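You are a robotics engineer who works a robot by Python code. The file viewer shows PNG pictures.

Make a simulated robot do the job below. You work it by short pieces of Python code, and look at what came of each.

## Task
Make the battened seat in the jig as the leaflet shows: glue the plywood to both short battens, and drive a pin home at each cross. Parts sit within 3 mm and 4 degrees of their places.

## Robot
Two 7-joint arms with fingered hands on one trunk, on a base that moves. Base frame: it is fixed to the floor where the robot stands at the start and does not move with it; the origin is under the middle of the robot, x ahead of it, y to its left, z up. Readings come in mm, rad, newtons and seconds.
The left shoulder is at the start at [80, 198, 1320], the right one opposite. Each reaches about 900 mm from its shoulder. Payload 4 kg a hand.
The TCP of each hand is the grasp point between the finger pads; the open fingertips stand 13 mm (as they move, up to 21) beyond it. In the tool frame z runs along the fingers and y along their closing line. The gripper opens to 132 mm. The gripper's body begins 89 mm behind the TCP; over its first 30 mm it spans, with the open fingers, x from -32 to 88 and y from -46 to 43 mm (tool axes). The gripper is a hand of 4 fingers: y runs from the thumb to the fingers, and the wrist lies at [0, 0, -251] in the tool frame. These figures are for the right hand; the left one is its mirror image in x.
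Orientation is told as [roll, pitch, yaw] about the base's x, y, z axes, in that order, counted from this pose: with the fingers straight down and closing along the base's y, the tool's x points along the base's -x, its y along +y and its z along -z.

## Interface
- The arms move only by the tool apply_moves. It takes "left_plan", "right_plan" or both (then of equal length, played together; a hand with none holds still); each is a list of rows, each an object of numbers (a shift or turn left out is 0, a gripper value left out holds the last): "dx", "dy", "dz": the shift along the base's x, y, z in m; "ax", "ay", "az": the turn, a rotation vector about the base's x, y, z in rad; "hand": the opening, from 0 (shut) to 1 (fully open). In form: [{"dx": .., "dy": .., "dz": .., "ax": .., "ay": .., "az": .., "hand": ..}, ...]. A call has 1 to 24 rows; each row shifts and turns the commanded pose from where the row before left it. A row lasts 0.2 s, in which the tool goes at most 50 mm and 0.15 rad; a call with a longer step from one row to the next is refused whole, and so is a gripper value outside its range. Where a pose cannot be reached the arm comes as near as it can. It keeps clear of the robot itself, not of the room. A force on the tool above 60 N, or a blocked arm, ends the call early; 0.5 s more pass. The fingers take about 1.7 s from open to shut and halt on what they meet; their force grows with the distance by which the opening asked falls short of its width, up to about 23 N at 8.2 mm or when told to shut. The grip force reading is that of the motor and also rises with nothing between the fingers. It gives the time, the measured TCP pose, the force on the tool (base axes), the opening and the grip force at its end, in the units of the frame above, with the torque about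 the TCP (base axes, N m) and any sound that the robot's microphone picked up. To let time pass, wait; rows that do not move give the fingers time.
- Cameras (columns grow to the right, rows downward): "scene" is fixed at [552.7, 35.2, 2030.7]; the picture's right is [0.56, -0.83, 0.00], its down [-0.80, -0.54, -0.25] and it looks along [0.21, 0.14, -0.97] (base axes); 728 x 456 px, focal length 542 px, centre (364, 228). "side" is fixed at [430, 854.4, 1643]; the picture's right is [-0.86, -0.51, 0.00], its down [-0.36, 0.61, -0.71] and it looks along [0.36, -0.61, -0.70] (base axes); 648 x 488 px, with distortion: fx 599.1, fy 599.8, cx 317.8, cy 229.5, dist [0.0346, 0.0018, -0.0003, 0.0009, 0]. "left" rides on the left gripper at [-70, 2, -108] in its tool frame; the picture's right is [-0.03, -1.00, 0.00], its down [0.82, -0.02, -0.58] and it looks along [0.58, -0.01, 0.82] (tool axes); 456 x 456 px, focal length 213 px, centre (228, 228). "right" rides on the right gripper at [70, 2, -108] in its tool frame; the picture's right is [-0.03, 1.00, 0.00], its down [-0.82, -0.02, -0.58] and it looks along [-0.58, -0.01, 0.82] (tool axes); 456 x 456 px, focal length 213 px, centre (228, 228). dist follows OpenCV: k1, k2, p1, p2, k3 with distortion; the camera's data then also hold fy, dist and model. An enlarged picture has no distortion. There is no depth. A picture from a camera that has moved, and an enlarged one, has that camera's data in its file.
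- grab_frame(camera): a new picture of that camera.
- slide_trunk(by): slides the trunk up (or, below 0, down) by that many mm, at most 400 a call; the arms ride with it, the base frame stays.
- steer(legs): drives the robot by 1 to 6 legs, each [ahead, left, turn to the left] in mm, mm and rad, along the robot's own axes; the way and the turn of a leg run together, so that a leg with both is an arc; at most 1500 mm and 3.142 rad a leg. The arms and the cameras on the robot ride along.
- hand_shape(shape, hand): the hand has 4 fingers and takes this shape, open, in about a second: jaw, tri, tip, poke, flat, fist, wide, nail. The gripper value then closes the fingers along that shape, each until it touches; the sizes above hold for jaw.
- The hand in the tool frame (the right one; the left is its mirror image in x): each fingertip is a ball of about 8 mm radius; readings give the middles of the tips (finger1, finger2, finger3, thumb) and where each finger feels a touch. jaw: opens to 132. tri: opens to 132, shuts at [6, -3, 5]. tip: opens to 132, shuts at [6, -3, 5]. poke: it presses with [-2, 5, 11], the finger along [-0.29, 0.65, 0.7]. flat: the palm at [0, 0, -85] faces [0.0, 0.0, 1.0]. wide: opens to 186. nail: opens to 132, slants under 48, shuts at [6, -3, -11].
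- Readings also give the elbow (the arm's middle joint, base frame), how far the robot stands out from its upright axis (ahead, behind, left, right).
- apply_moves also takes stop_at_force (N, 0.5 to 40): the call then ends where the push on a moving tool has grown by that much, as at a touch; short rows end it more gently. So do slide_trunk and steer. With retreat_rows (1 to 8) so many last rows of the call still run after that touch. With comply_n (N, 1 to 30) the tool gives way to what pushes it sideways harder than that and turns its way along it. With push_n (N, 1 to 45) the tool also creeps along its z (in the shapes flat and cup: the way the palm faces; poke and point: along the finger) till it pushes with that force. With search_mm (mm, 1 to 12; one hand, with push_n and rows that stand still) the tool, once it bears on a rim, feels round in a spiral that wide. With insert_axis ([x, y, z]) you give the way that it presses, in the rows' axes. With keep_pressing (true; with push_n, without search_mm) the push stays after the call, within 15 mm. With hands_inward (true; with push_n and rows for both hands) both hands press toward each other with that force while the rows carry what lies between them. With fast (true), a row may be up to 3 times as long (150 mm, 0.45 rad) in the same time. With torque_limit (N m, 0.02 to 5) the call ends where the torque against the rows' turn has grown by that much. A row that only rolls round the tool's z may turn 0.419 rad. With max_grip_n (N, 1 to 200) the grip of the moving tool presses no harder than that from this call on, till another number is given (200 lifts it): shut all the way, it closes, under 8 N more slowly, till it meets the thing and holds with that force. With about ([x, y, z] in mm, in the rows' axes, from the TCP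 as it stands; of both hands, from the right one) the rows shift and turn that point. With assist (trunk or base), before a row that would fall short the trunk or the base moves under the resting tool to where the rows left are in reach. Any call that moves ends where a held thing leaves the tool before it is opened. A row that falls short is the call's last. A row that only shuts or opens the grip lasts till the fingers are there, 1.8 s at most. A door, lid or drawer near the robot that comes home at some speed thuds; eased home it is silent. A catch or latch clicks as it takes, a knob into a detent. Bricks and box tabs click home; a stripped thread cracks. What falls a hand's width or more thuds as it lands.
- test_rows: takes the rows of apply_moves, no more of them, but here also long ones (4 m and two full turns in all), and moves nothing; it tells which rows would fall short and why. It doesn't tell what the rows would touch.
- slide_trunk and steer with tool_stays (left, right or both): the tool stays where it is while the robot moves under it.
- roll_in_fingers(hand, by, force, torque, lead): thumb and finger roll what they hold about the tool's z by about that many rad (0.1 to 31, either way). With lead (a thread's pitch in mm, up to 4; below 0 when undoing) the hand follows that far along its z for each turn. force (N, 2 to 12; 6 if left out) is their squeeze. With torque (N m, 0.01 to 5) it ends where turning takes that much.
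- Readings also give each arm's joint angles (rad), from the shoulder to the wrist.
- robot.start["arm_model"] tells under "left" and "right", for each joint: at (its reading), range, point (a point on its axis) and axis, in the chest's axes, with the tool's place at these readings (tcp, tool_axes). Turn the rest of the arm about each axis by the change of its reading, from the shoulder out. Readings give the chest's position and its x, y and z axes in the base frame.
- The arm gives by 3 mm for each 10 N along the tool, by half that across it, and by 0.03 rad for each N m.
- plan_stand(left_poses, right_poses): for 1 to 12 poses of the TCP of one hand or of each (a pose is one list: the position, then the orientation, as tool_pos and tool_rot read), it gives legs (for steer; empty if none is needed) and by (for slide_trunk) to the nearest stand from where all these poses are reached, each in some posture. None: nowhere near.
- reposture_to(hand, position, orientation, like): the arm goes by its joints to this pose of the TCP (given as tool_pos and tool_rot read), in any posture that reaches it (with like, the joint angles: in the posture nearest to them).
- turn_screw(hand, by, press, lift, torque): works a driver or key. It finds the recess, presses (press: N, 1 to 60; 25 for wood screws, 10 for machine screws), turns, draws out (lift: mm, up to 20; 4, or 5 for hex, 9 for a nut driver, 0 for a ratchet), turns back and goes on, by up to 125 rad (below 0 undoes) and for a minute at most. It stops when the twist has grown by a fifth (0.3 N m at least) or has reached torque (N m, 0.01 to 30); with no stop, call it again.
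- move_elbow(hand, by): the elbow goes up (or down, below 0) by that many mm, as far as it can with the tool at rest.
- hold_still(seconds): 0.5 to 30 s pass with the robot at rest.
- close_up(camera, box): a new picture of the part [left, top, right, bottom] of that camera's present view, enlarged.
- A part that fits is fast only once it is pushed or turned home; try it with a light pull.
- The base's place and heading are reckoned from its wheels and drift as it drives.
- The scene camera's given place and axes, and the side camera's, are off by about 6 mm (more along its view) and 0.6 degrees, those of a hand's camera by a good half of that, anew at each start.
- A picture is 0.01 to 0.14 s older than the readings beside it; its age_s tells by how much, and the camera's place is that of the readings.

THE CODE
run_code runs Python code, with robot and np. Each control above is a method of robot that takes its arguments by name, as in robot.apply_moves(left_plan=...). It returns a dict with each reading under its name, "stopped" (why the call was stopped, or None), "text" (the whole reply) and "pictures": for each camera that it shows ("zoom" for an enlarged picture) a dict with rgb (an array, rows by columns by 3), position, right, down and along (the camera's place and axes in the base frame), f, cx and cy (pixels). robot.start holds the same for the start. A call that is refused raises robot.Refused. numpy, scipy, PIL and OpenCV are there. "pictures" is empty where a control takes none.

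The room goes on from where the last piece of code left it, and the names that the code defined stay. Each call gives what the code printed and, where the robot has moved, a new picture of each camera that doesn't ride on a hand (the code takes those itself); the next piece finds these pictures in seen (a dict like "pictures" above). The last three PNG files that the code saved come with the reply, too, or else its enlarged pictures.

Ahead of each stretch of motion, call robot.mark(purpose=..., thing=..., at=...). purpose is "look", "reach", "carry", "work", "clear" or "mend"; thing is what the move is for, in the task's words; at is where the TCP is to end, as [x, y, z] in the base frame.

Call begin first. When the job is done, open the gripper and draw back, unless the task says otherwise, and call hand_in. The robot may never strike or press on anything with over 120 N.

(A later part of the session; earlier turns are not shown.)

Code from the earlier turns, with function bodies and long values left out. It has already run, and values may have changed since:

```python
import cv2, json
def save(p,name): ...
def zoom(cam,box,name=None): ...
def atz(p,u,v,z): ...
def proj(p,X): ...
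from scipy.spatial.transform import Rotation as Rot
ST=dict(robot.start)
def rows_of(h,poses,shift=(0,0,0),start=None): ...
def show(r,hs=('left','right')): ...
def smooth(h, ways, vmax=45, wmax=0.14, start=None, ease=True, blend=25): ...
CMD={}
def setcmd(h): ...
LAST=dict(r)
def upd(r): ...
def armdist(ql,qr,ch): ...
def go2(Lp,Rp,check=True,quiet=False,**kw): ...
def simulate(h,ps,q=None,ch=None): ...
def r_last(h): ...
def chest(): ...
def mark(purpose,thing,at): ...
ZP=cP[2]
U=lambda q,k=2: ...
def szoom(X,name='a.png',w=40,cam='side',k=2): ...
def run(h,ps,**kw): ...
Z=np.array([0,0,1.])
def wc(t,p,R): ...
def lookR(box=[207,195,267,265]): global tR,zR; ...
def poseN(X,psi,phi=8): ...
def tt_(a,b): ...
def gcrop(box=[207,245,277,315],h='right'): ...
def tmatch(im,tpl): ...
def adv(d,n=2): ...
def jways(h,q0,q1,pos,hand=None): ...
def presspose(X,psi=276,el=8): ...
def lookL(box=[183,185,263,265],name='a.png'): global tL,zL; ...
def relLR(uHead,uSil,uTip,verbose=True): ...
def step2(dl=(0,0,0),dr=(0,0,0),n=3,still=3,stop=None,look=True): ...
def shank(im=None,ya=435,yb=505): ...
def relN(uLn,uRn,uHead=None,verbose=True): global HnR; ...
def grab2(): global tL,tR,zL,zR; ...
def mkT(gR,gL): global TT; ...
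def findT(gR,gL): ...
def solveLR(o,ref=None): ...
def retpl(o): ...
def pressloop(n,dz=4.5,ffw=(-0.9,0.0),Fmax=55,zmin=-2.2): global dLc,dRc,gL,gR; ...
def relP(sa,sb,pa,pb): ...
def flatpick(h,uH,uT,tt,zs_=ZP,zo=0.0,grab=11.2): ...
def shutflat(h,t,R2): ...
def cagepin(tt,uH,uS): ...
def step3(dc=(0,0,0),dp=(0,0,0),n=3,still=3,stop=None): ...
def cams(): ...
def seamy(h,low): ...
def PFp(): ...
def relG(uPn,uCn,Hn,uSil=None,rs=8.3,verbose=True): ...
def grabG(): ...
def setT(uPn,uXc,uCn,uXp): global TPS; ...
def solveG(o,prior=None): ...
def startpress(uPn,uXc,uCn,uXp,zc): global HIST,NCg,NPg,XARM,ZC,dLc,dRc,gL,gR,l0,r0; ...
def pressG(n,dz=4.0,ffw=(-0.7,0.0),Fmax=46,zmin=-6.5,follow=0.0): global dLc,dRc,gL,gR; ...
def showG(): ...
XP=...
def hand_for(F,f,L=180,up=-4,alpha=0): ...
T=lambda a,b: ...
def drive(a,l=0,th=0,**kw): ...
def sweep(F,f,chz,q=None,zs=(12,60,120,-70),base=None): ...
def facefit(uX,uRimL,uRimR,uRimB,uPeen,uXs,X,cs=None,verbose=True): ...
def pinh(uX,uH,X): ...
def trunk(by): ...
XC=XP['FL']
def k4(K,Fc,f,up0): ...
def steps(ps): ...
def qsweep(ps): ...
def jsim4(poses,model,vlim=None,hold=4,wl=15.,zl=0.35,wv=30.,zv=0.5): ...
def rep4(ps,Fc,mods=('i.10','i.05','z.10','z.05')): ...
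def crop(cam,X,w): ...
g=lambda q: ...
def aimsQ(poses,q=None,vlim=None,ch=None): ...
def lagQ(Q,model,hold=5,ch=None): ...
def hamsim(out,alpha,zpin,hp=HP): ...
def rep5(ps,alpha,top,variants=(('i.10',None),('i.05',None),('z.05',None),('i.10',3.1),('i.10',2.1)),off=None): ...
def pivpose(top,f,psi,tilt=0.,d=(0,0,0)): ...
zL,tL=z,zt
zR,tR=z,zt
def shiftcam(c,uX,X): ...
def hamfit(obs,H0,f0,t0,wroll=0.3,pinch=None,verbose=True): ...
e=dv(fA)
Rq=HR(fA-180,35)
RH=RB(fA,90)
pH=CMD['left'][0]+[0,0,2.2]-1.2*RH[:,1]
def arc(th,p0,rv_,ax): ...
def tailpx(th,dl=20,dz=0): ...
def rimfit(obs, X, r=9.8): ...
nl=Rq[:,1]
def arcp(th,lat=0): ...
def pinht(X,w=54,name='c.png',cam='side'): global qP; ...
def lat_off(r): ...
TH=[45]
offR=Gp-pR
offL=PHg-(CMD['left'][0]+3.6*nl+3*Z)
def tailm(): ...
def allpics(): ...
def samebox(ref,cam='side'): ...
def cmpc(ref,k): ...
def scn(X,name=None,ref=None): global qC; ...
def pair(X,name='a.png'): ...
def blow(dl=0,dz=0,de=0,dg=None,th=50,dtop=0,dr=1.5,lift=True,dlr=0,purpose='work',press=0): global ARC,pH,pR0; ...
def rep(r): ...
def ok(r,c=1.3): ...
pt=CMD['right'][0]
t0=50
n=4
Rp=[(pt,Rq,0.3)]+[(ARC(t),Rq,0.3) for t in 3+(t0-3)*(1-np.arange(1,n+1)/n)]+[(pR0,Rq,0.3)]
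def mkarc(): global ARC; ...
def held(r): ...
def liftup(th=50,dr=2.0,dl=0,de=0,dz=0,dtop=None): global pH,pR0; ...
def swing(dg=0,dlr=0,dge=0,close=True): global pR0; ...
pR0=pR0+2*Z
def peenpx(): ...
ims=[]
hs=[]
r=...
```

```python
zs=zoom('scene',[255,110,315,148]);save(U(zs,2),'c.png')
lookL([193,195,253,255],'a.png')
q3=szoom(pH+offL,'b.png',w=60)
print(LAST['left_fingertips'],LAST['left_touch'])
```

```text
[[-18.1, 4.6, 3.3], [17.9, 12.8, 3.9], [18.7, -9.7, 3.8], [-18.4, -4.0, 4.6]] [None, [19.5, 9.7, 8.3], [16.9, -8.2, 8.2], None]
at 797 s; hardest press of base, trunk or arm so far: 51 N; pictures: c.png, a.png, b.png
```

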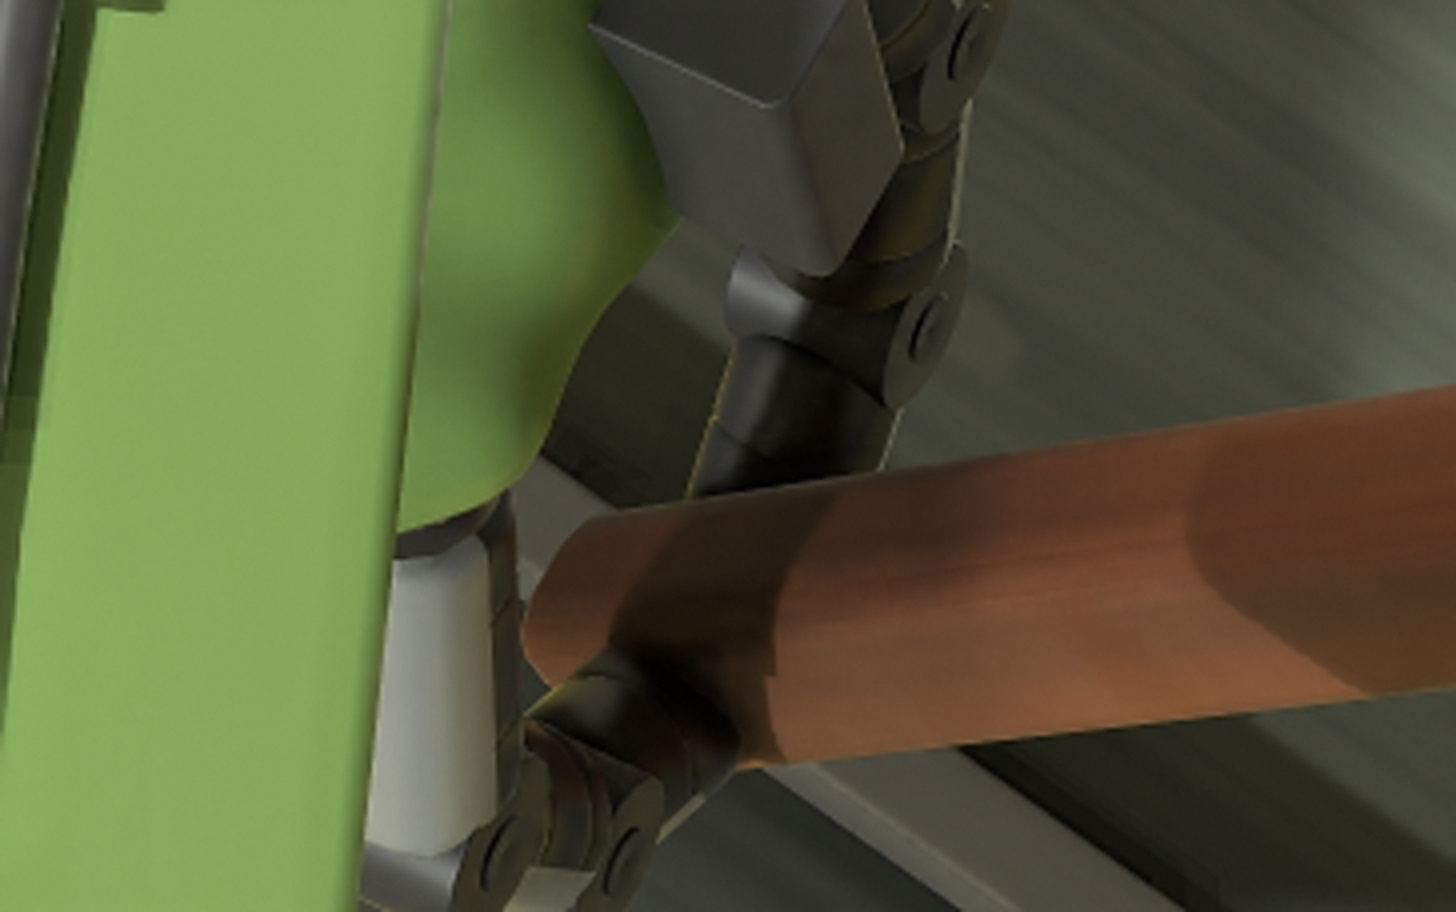

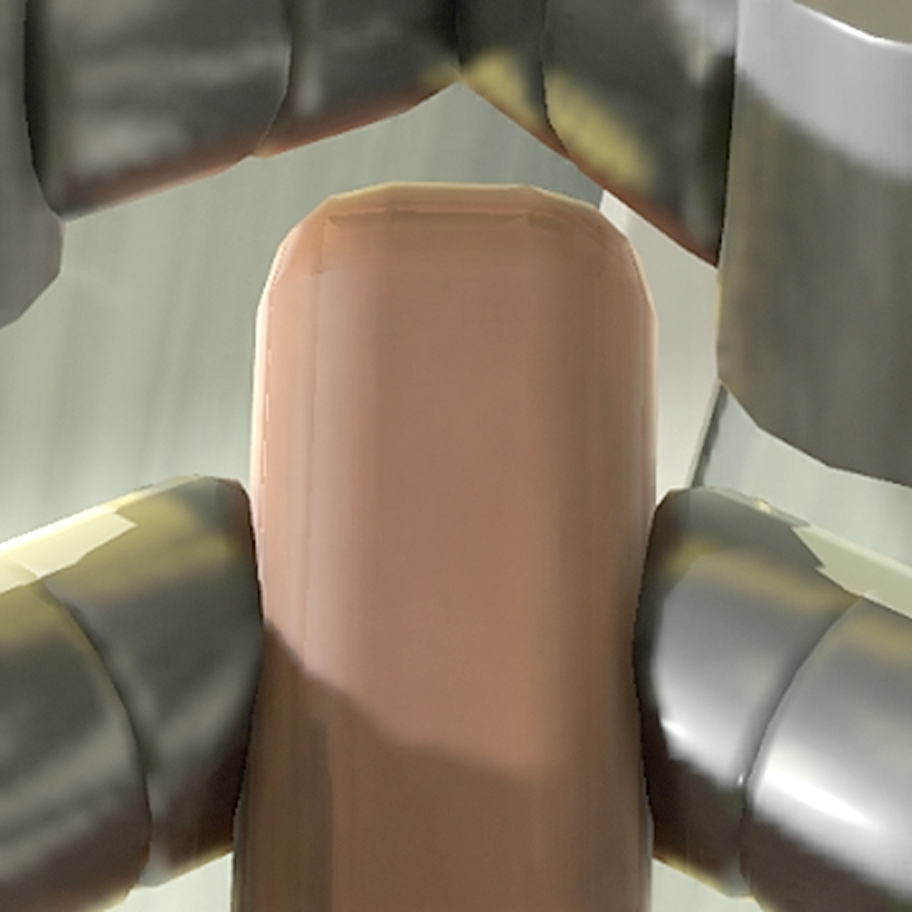

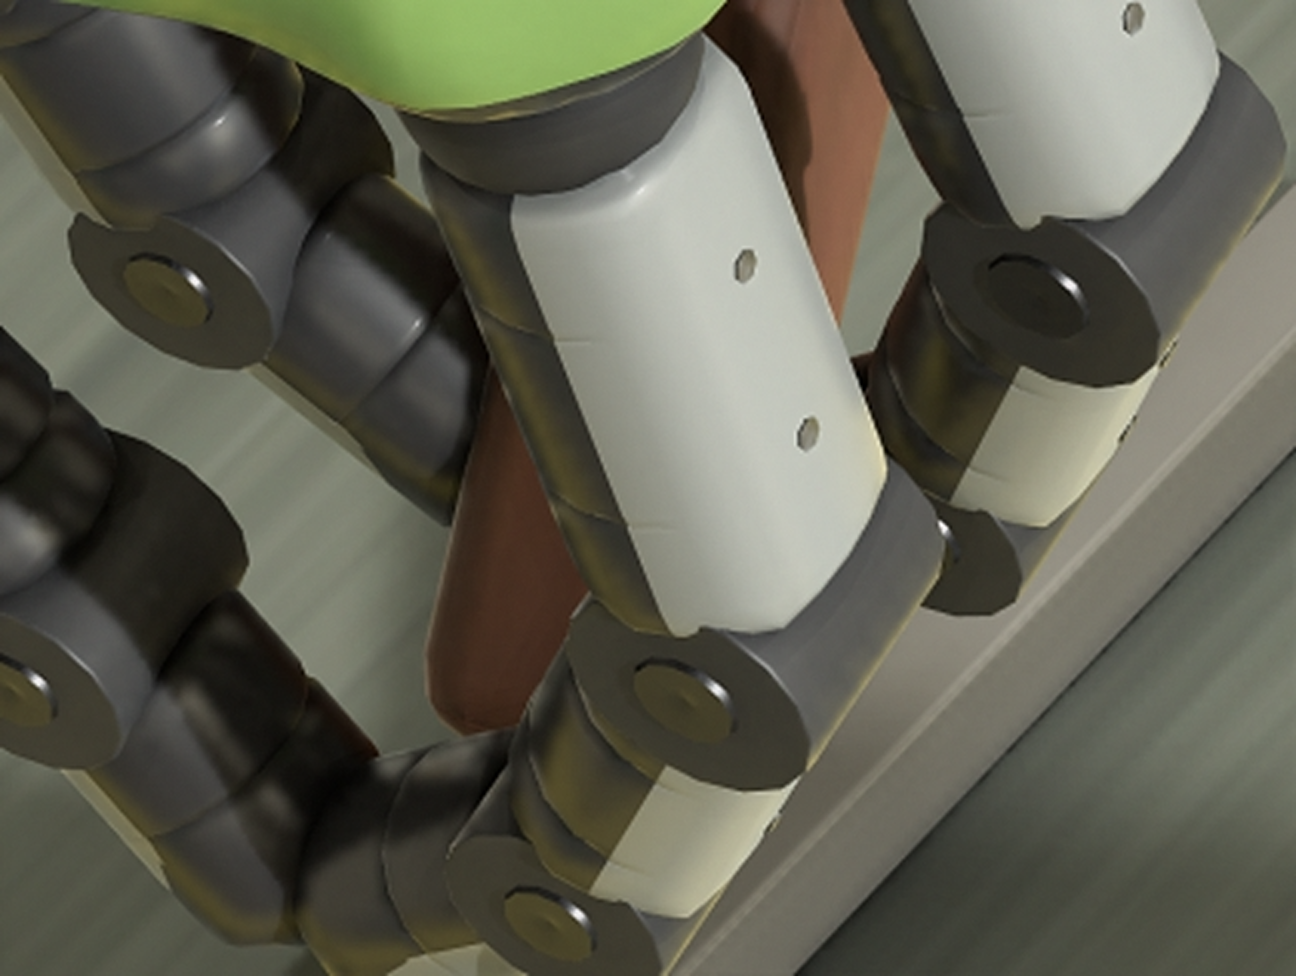

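```python
ims=[];hs=[]
for i in range(2):
    r=swing(dg=-0.3)
    hs.append(U(peenpx(),1)[228:])
    if not held(r): break
    lo=lat_off(r)
    r=liftup(dz=-0.6,dr=3,dl=-0.5*(lo-1.3) if abs(lo-1.3)>1.5 else 0);ims.append(pair(XC))
    if not held(r): break
save(np.vstack(ims),'a.png');lookR([218,350,268,400])
```

```text
swing t 801.0 None thud off 1.1 sep 27.4 F [-0.5, 0.8, -0.1]
t 802.7 stopped None heard None off 1.1 sep 27.4 FR [-0.4, -0.9, -2.5] FL [0.1, 0.2, 0.1] tail (np.float64(199.5), np.int64(402)) 
 Rtips [[-17.3, 14.8, 4.7], [-18.5, -12.6, 4.7]] Rtouch [[-17.9, 10.1, 3.8], [-18.1, -7.4, 5.3]] Ltips [[17.9, 12.8, 3.9], [18.7, -9.7, 3.8]] Ltouch [[17.8, 11.2, 6.8], [18.5, -8.5, 6.8]]
swing t 807.2 None thud off 1.0 sep 28.0 F [0.1, 0.9, -1.3]
t 808.7 stopped None heard None off 0.7 sep 27.4 FR [-0.3, -2.1, -2.2] FL [-0.9, 2.3, -1.2] tail (np.float64(211.2), np.int64(402)) 
 Rtips [[-17.7, 14.4, 3.8], [-18.0, -13.0, 4.3]] Rtouch [[-18.3, 8.1, 3.9], [-17.3, -8.7, 3.8]] Ltips [[17.9, 12.8, 3.9], [17.4, -9.8, 4.2]] Ltouch [[19.2, 10.1, 5.1], [18.0, -8.5, 5.6]]
at 809 s; hardest press of base, trunk or arm so far: 51 N; pictures: scene, side, a.png, b.png
```

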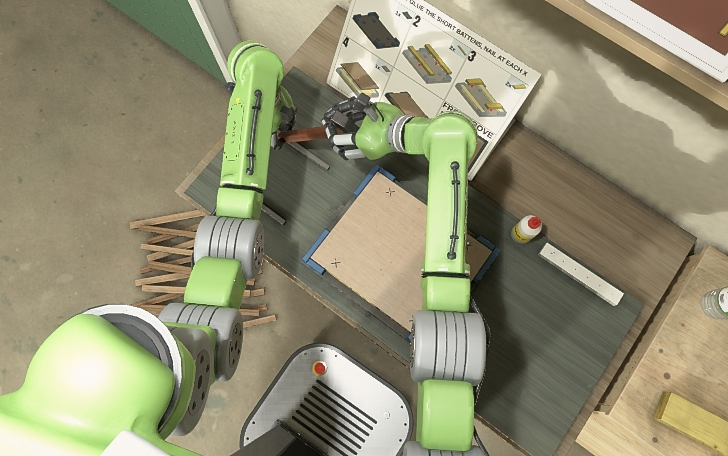

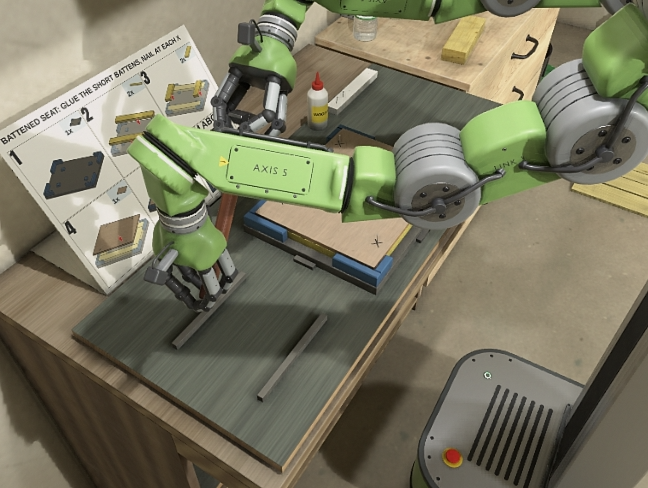

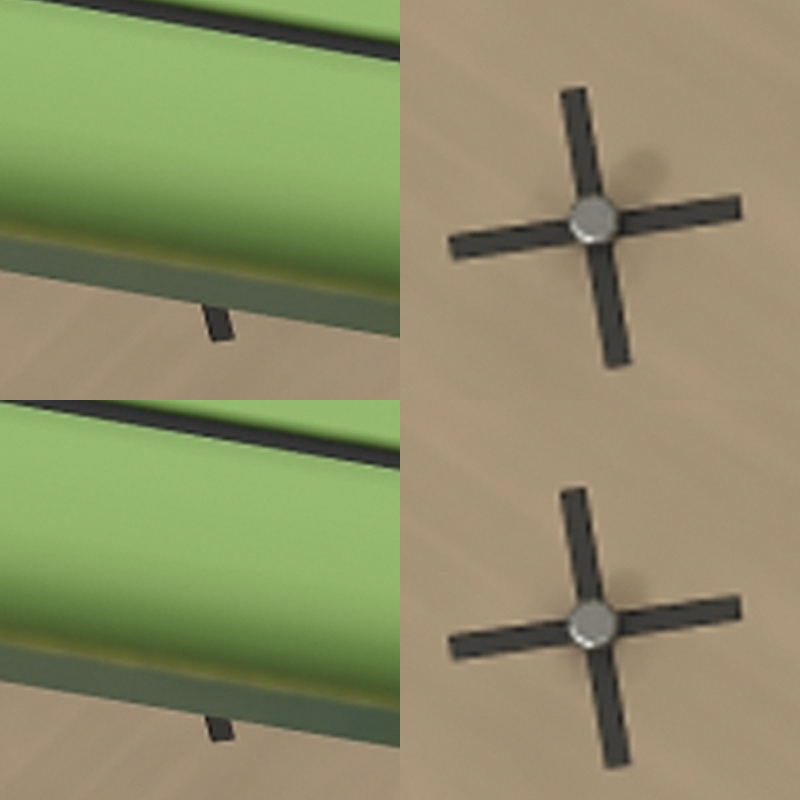

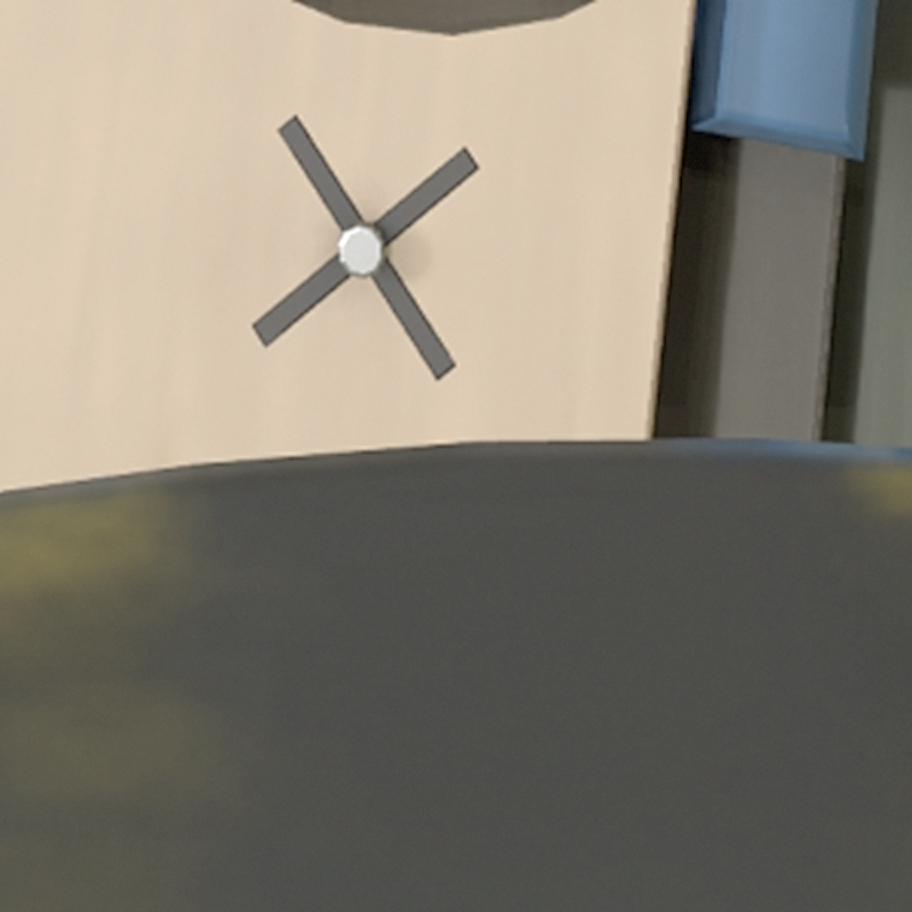

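```python
ims=[pair(XC)]
r=swing(dg=-0.3)
if held(r):
    r=liftup(dz=-0.4,dr=3.5);ims.append(pair(XC))
save(np.vstack([i[:,400:] for i in ims]),'a.png');lookR([218,350,268,400])
```

```text
swing t 813.4 None thud off 2.1 sep 28.5 F [0.5, 0.9, -1.3]
t 814.9 stopped None heard None off 2.6 sep 27.6 FR [0.2, -1.1, -2.5] FL [-0.6, 2.2, -0.6] tail (np.float64(208.2), np.int64(400)) 
 Rtips [[-18.5, 16.4, 3.5], [-17.9, -11.2, 3.5]] Rtouch [[-18.0, 11.1, 3.7], [-18.5, -6.6, 3.8]] Ltips [[17.9, 12.8, 3.9], [17.4, -9.8, 4.2]] Ltouch [[17.6, 10.1, 5.9], [18.2, -8.3, 6.2]]
at 815 s; hardest press of base, trunk or arm so far: 51 N; pictures: scene, side, a.png, b.png
```

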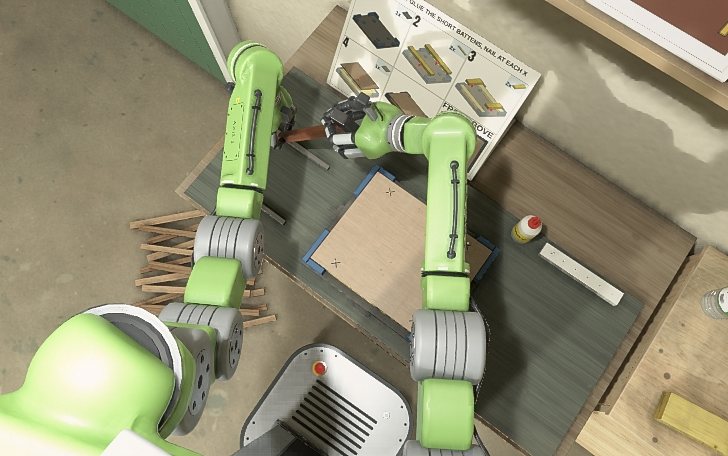

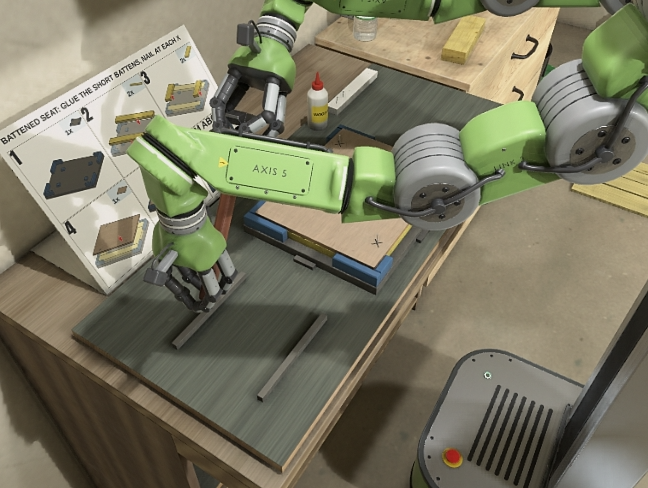

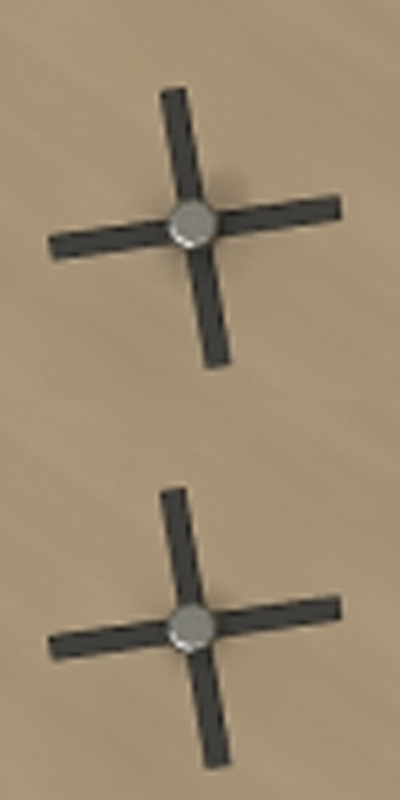

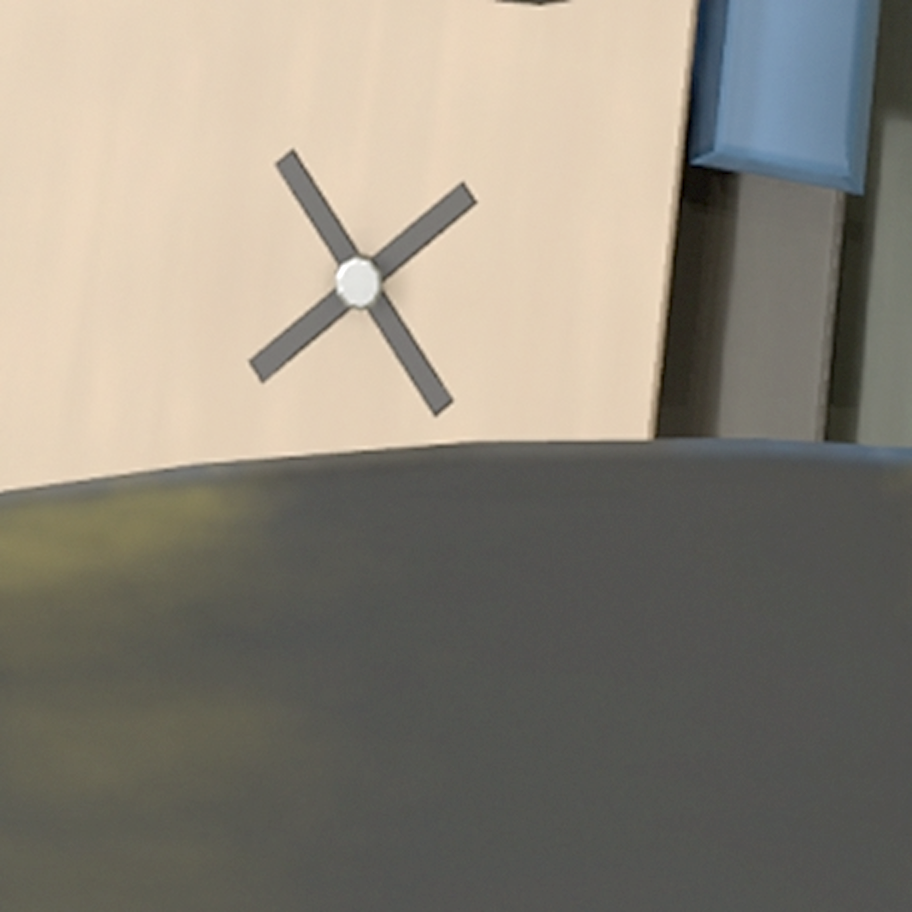

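```python
ims=[pair(XC)]
r=swing(dg=-0.3)
if held(r):
    r=liftup(dz=0,dr=3.5);ims.append(pair(XC))
save(np.vstack([i[:,400:] for i in ims]),'a.png');lookR([218,350,268,400])
```

```text
swing t 820.1 None thud off 1.3 sep 30.3 F [0.0, 0.1, -0.8]
t 821.6 stopped None heard None off 0.5 sep 27.6 FR [-0.6, -1.3, 1.2] FL [0.0, 2.2, -0.5] tail (np.float64(185.5), np.int64(462)) 
 Rtips [[-18.2, 14.3, 3.6], [-18.3, -13.3, 3.3]] Rtouch [[-18.0, 10.4, 4.0], [-18.5, -7.4, 4.5]] Ltips [[17.9, 12.8, 3.9], [18.7, -9.4, 4.5]] Ltouch [[18.5, 10.5, 6.7], [17.9, -7.8, 6.6]]
at 822 s; hardest press of base, trunk or arm so far: 51 N; pictures: scene, side, a.png, b.png
```

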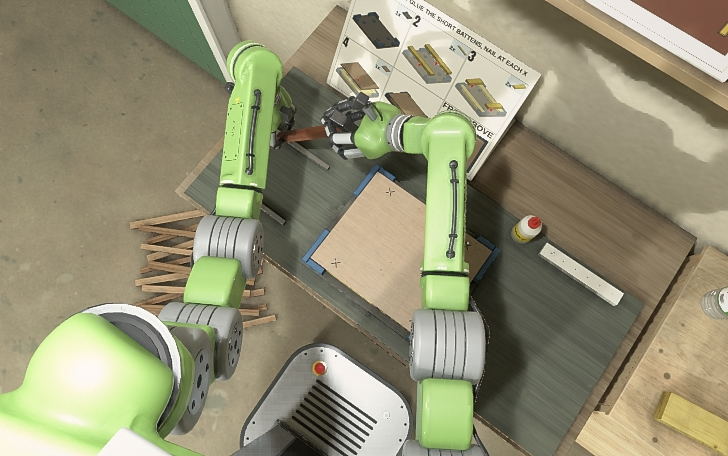

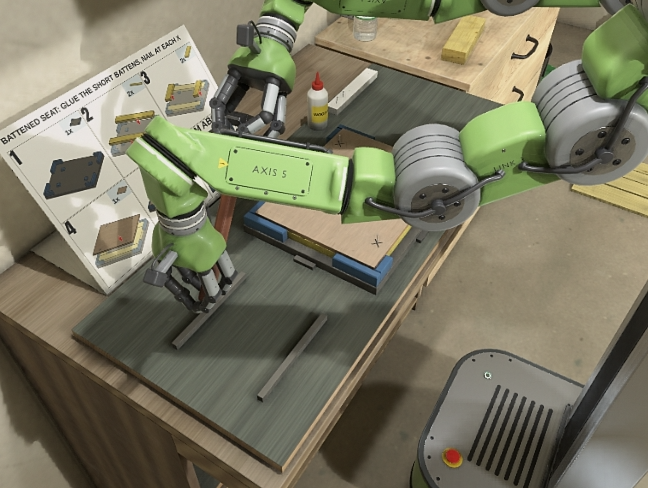

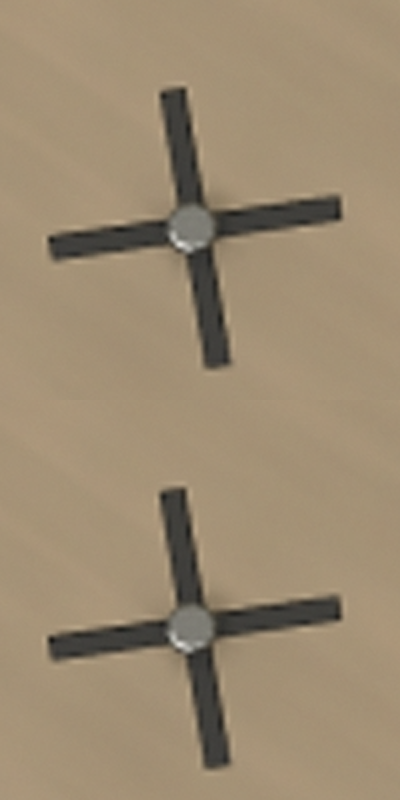

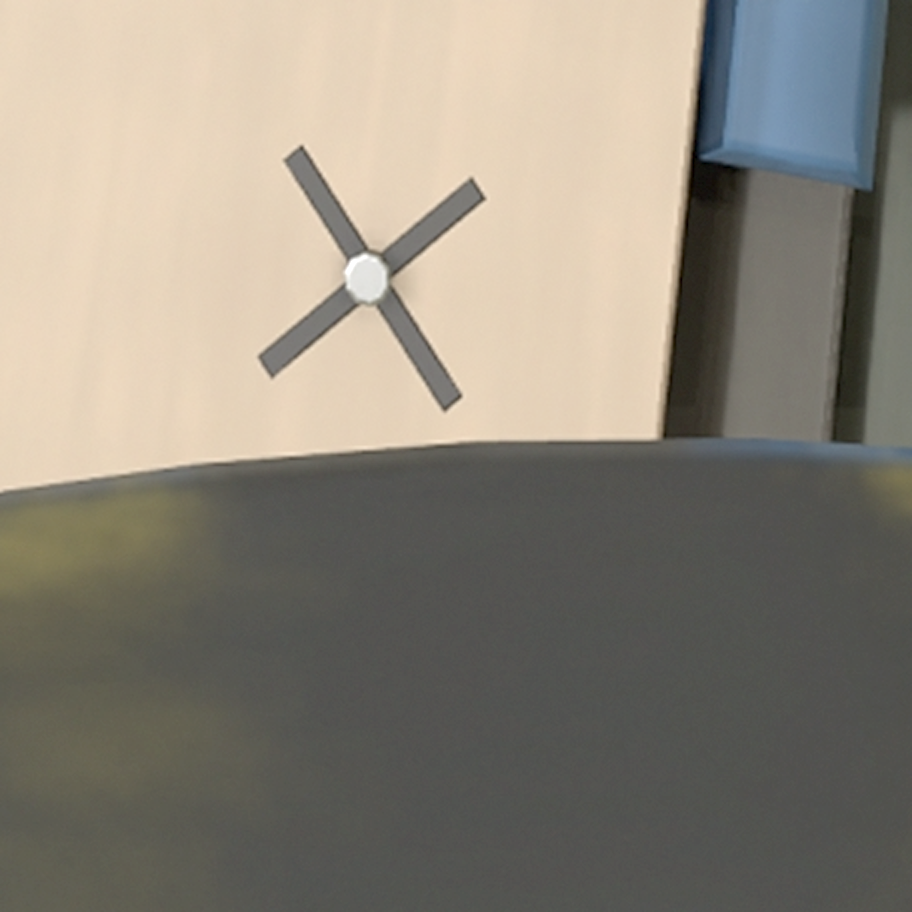

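```python
ptop=CMD['right'][0].copy();pH_FL=pH.copy();pR_FL=pR0.copy();dTop=ptop-pR0
def simpins(seq,base=0):
    ql=np.array(ST['left_joint angles']);qr=np.array(ST['right_joint angles']);ch=chest();T0=np.zeros(3)
    for k,b in seq:
        T=XP[k]-XP['FL']+[-b,0,20]
        Lp=[(pH_FL+T0+(T-T0)*u,RH) for u in np.linspace(0,1,8)[1:]];Rp=[(ptop+T0+(T-T0)*u,Rq) for u in np.linspace(0,1,8)[1:]]
        Ql,El,Ml=simulate('left',Lp,ql);Qr,Er,Mr=simulate('right',Rp,qr);ql,qr=Ql[-1],Qr[-1]
        Qd,Ed,Md=simulate('right',[(pR_FL+T-20*Z+dTop*u,Rq) for u in (.75,.5,.25,0)],qr)
        print(k,b,'L',ql.round(2),El.max().round(1),Ml.min().round(),'\n    Rtop',qr.round(2),Er.max().round(1),Mr.min().round(),'Rlow',Qd[-1].round(2),Ed.max().round(1),Md.min().round(),'armdist',round(min(armdist(a,b_,ch) for a,b_ in zip(Ql,Qr))),round(armdist(ql,Qd[-1],ch)))
        T0=T
simpins([('FR',0),('NR',0),('NL',0)]);print()
simpins([('FR',0),('NR',-100),('NL',-100)])
```

```text
FR 0 L [ 0.1  -0.07  0.9   1.04  0.9  -2.38 -2.21] 0.0 106.0 
    Rtop [-0.19  0.07  1.33  0.38  1.63 -2.01  0.87] 0.0 125.0 Rlow [-0.03  0.22  0.82  0.32  1.54 -1.86  0.36] 0.0 125.0 armdist 208 298
NR 0 L [ 0.21 -0.84  1.07  1.69  0.96 -2.47 -2.26] 0.0 -10.0 
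    Rtop [-0.34 -0.93  1.65  1.19  1.57 -1.96  1.04] 0.0 9.0 Rlow [-0.08 -0.76  1.25  0.98  1.56 -1.89  0.51] 0.0 -7.0 armdist 218 298
NL 0 L [ 0.79 -0.37  0.94  1.39  1.02 -2.55 -2.77] 0.0 -5.0 
    Rtop [-0.79 -0.28  1.41  0.77  1.19 -1.52  1.12] 0.0 25.0 Rlow [-0.63 -0.37  1.09  0.78  1.29 -1.32  0.62] 0.0 55.0 armdist 172 280

FR 0 L [ 0.1  -0.07  0.9   1.04  0.9  -2.38 -2.21] 0.0 106.0 
    Rtop [-0.19  0.07  1.33  0.38  1.63 -2.01  0.87] 0.0 125.0 Rlow [-0.03  0.22  0.82  0.32  1.54 -1.86  0.36] 0.0 125.0 armdist 208 298
NR -100 L [ 0.15 -0.47  1.06  1.33  0.97 -2.48 -2.19] 0.0 39.0 
    Rtop [-0.25 -0.46  1.64  0.65  1.61 -1.99  0.94] 0.0 39.0 Rlow [-0.06 -0.32  1.21  0.54  1.56 -1.88  0.44] 0.0 40.0 armdist 218 298
NL -100 L [ 0.62 -0.06  0.82  1.14  0.94 -2.44 -2.69] 0.0 43.0 
    Rtop [-0.65  0.11  1.25  0.43  1.29 -1.55  0.95] 0.0 47.0 Rlow [-0.5   0.05  0.93  0.43  1.37 -1.39  0.48] 0.0 108.0 armdist 192 298
at 822 s; hardest press of base, trunk or arm so far: 51 N; pictures: none, as the robot has not moved
```

```python
REF={}
REF['pL']=r_last('left');REF['pR']=r_last('right')
lookR([148,130,328,400]);REF['zR'],REF['tR']=zR,tR;save(U(zR),'ref.png')
lookL([0,0,456,456],'refl.png');REF['zL'],REF['tL']=zL,tL
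def carry2(T,vmax=35,thing='hammer'):
    global pH,pR0
    a,b=CMD['left'][0].copy(),CMD['right'][0].copy();Lp=smooth('left',[(a+T,RH)],vmax=vmax);Lp=[(p_[0],RH) for p_ in Lp];Rp=[(b+p_[0]-a,Rq) for p_ in Lp]
    mark('carry',thing,Lp[-1][0]);r=go2(Lp,Rp,quiet=True);pH=pH+T;pR0=pR0+T;rep(r);return r
r=carry2(XP['FR']-XP['FL']+[0,0,20.3]);show(r)
XC=XP['FR']
lookR([148,130,328,400]);lookL([0,0,456,456],'a.png');save(np.hstack([U(REF['zR']),U(zR)]),'b.png');save(pair(XC),'c.png')
```

```text
t 824.2 stopped None heard None off 0.5 sep 27.6 FR [1.0, -0.8, -3.3] FL [-0.1, 0.9, -0.5] tail (np.float64(123.1), np.int64(518)) 
 Rtips [[-18.2, 14.3, 3.6], [-18.3, -13.3, 3.3]] Rtouch [[-17.5, 10.1, 4.4], [-18.4, -7.8, 4.1]] Ltips [[17.9, 12.8, 3.9], [18.7, -9.4, 4.5]] Ltouch [[18.2, 9.8, 5.8], [18.0, -7.4, 6.7]]
t 824.2 stopped: None
  left [840.7, 264.7, 980.5] [ 0.4 -0.4 98.4] F [-0.1, 0.9, -0.5] T [-0.03, -0.03, 0.01] gap 4.2 grip 23.1 q [0.096, -0.098, 0.941, 1.03, 0.899, -2.395, -2.196]
  right [861.4, 120.0, 1151.6] [ -0.1  55.  -82. ] F [1.0, -0.8, -3.3] T [-0.05, -0.01, -0.02] gap 1.3 grip 23.3 q [-0.183, 0.047, 1.354, 0.384, 1.637, -2.023, 0.88]
  >> left joints allow a turn about the tool's z of: [0.873, -5.411] | right joints allow a turn about the tool's z of: [2.269, -4.189] | hardest press of base, trunk or arm so far: 51 N | stops so far: 2
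at 824 s; hardest press of base, trunk or arm so far: 51 N; pictures: scene, side, a.png, b.png, c.png
```

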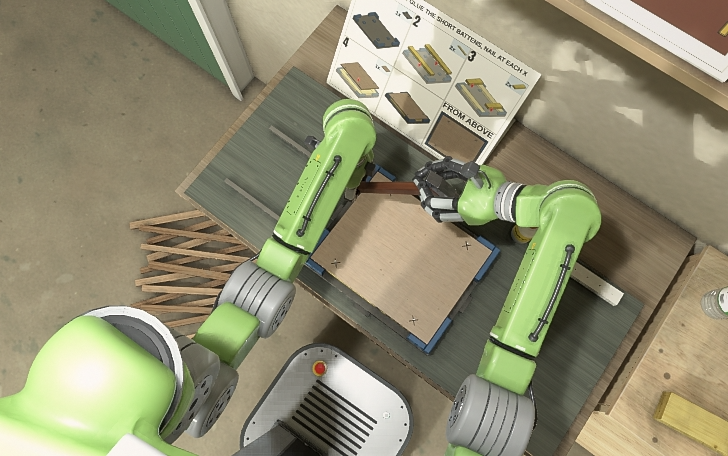

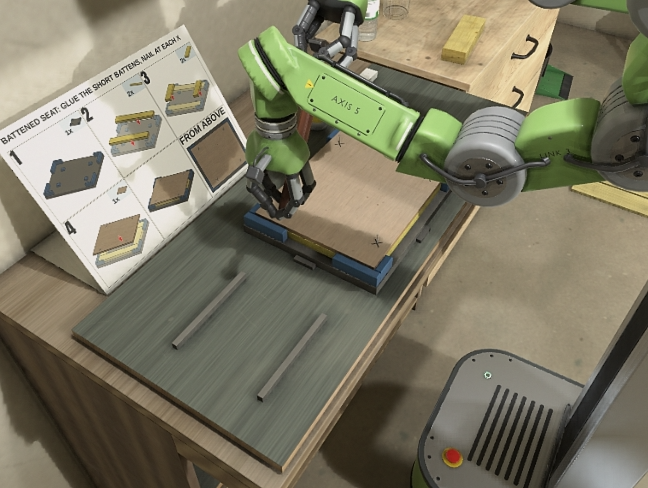

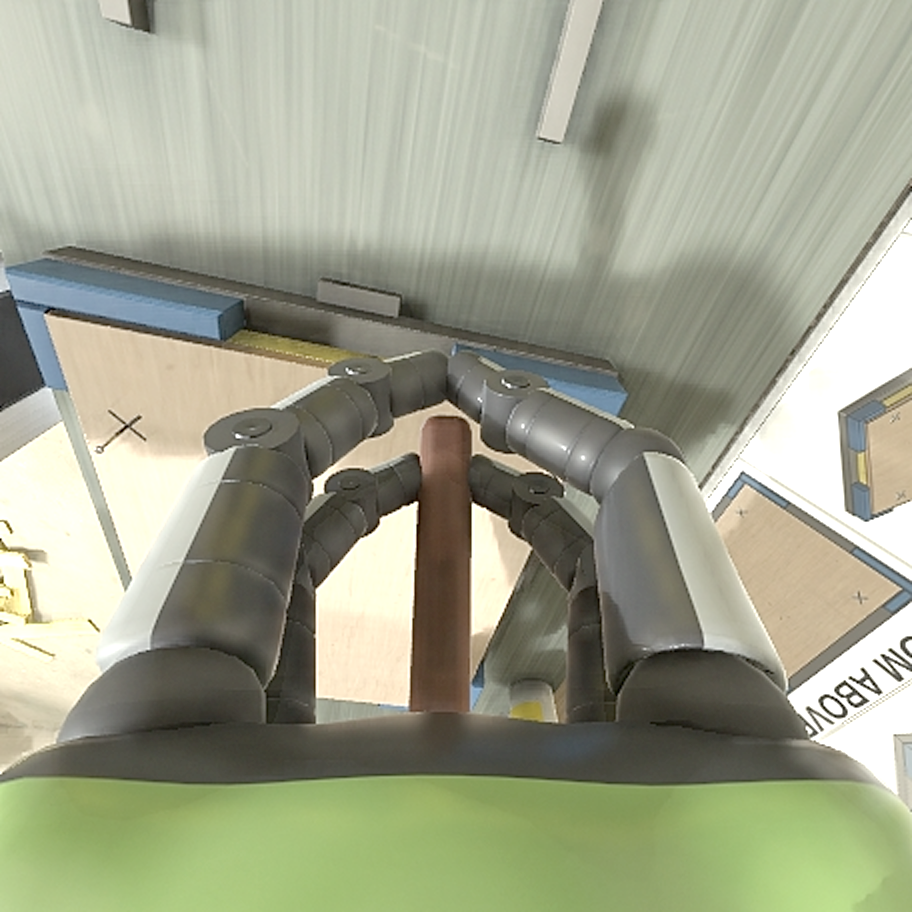

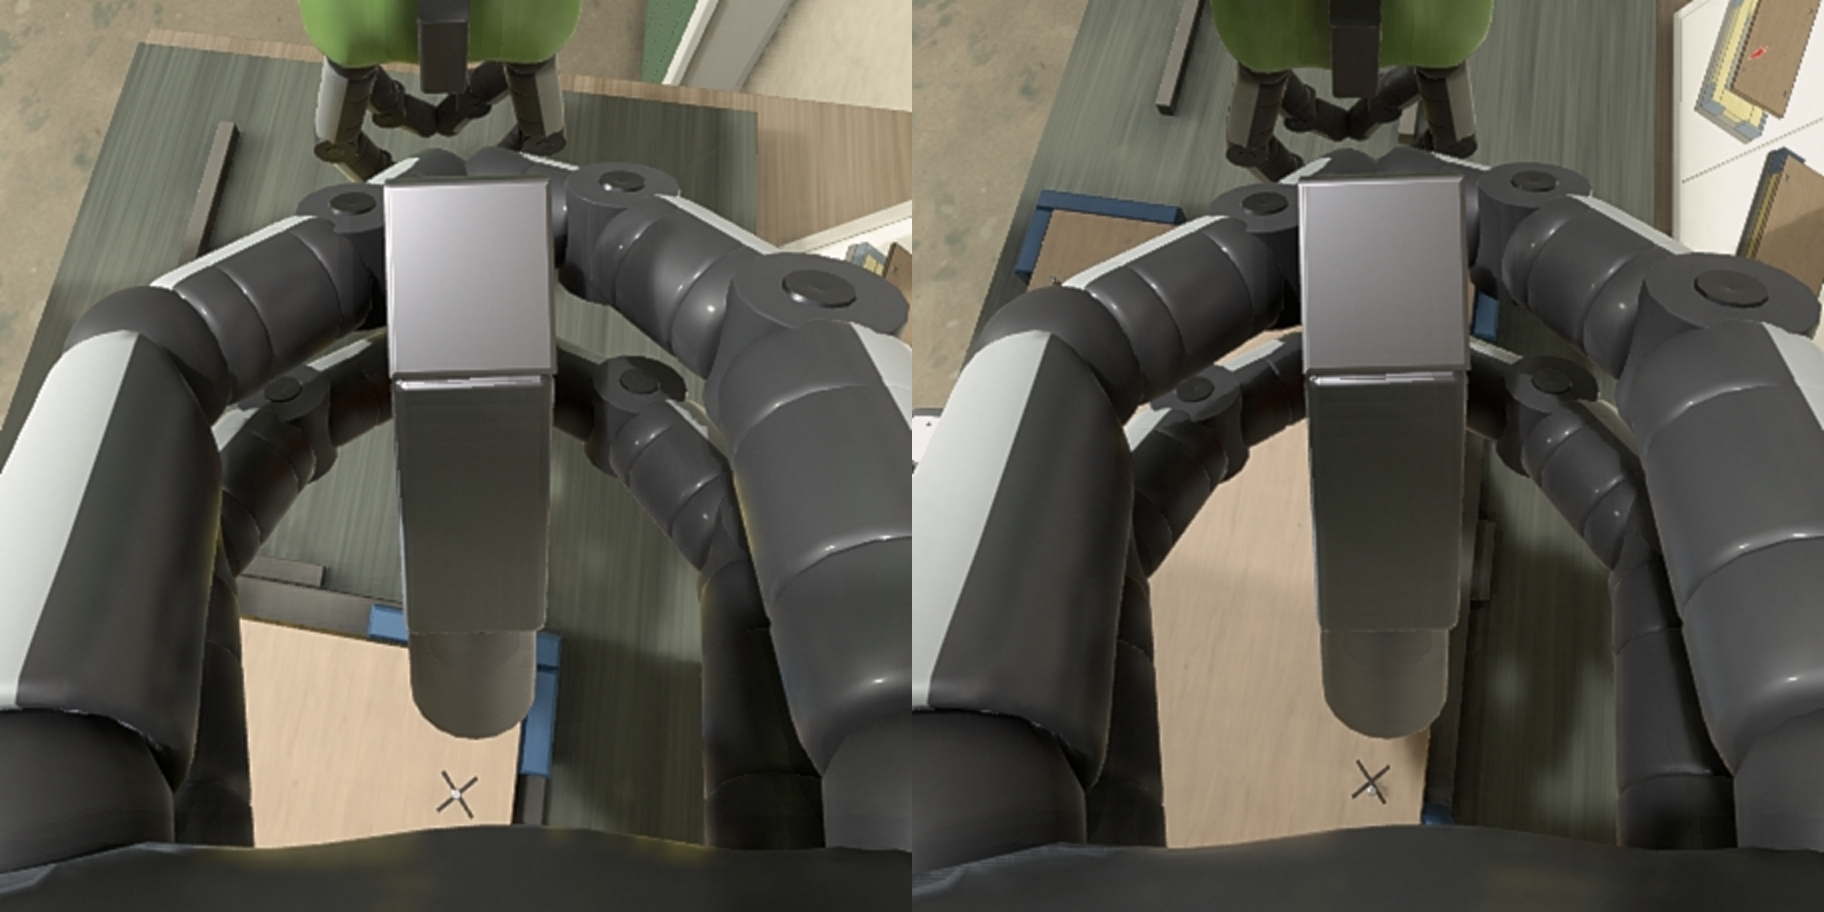

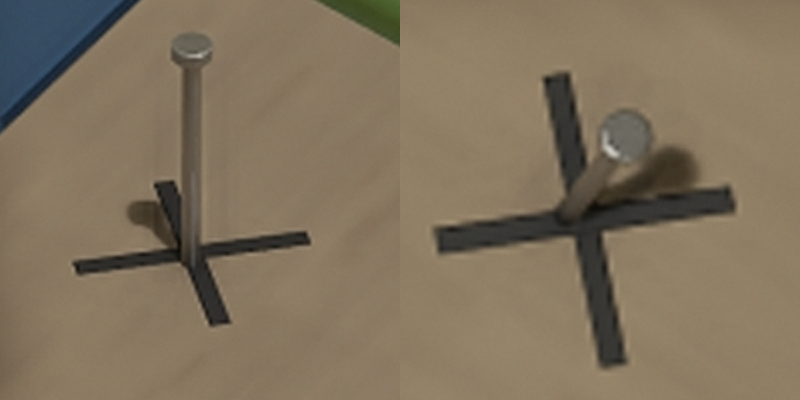

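```python
def tailm():
    q=zoom('left',[193,195,253,255]);g=cv2.GaussianBlur(q['rgb'][...,1].astype(float),(0,0),1.2)
    col=g[55:170,205:245].mean(1);d=np.diff(col);i=int(np.argmin(d));return 2*(55+i+1)
print(tailm());lookL([193,195,253,255],'a.png')
def aim(uR,h,X):
    p0,R0_=REF['pL'];p1,R1_=r_last('left');Lt=R0_.T@(XP['FL']+[0,0,1]-p0);L1=p1+R1_@Lt;d=L1-(X+[0,0,21.3])
    c0=wc(REF['tR'],*REF['pR']);c1=wc(tR,*r_last('right'))
    a=atz(c0,456/2,794/2,ZP+1);b=atz(c1,uR[0]/2,uR[1]/2,ZP+h)
    print('by left reading: landing-cross lat %.1f along %.1f z %.1f'%(d@nl,d@e,d[2]));print('pin by right cam FL',(a-XP['FL']).round(1),'now',(b-X).round(1))
    for c,(p,R) in((c0,REF['pL']),(c1,(p1,R1_))): print(' left hand px',(proj(c,p+R@[18,0,-20])*2).round(1))
aim((459,790),22.4,XC)
```

```text
192
by left reading: landing-cross lat -1.5 along 1.1 z 1.1
pin by right cam FL [-2.1 -1.2  1. ] now [-1.8  1.  22.4]
 left hand px [439.6 158.1]
 left hand px [438. 161.]
at 824 s; hardest press of base, trunk or arm so far: 51 N; pictures: a.png
```

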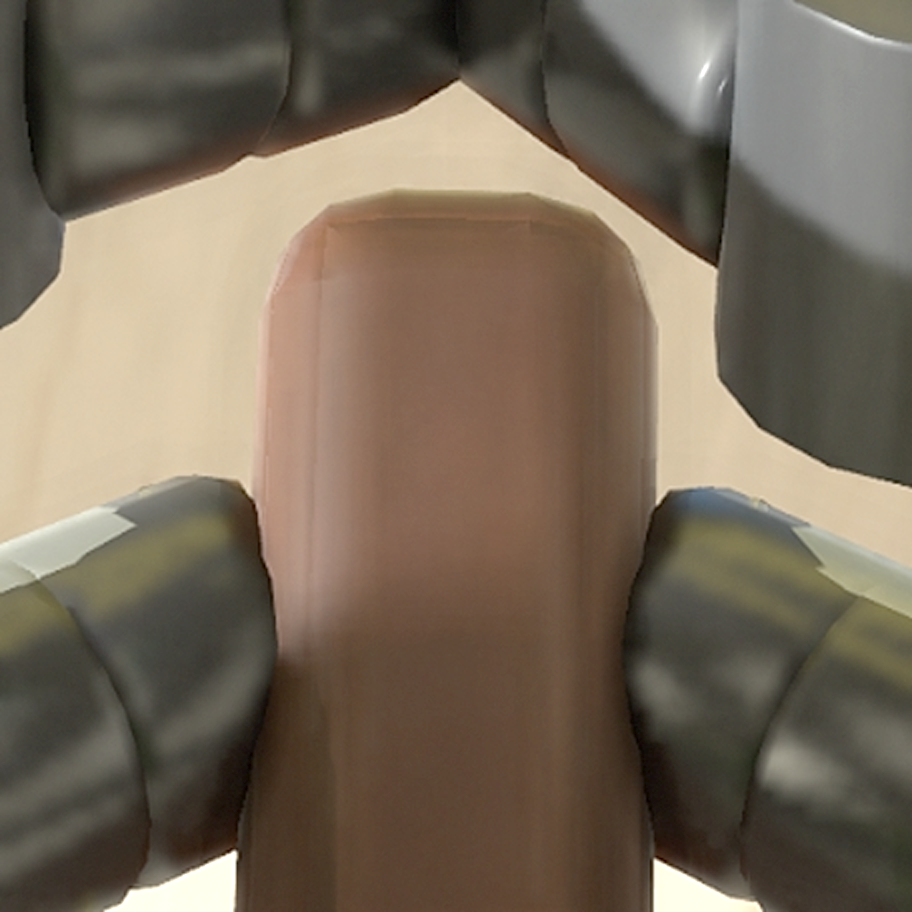

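```python
def tailm():
    q=zoom('left',[193,195,253,255]);g=cv2.GaussianBlur(q['rgb'][...,1].astype(float),(0,0),1.0)
    col=g[55:170,205:245].mean(1);d=np.diff(col);i=int(np.argmin(d));y=55+i+1
    row=np.diff(g[y+75:y+100].mean(0))
    def sp(a,j): return j+0.5*(a[j-1]-a[j+1])/(a[j-1]-2*a[j]+a[j+1])
    l=sp(row,110+int(np.argmin(row[110:150])));rr=sp(row,315+int(np.argmax(row[315:345])))
    return 2*y,round(float(2*(rr-l)),1)
print(tailm())
def shift2(dl=0,de=0,dz=0,purpose='carry'):
    global pH,pR0
    T=dl*nl+de*e+dz*Z;a,b=CMD['left'][0]+T,CMD['right'][0]+T;mark(purpose,'hammer',a)
    r=go2([(a,RH)],[(b,Rq)],check=False,quiet=True);pH=pH+T;pR0=pR0+T;return r
r=shift2(1.5,-3)
ims=[pair(XC)]
r=swing(dg=-2.3)
lookR([128,110,348,330])
if held(r):
    lo=lat_off(r)
    r=liftup(dz=-3.2,dr=3.2,dl=-0.6*(lo-1.3) if abs(lo-1.3)>1.5 else 0);ims.append(pair(XC))
save(np.vstack(ims),'a.png')
```

```text
(190, 390.3)
swing t 829.7 None thud off 3.3 sep 28.3 F [-0.2, 1.1, -1.7]
t 831.3 stopped None heard None off 3.1 sep 28.8 FR [-0.6, -1.4, -2.8] FL [-0.8, 0.8, -0.2] tail (206, 389.9) 
 Rtips [[-18.0, 17.5, 4.8], [-18.1, -11.3, 4.9]] Rtouch [[-17.6, 12.1, 4.2], [-17.2, -5.6, 5.4]] Ltips [[17.9, 12.8, 3.9], [18.8, -10.1, 4.1]] Ltouch [[17.9, 9.8, 6.7], [18.6, -7.3, 5.8]]
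at 831 s; hardest press of base, trunk or arm so far: 51 N; pictures: scene, side, b.png, a.png
```

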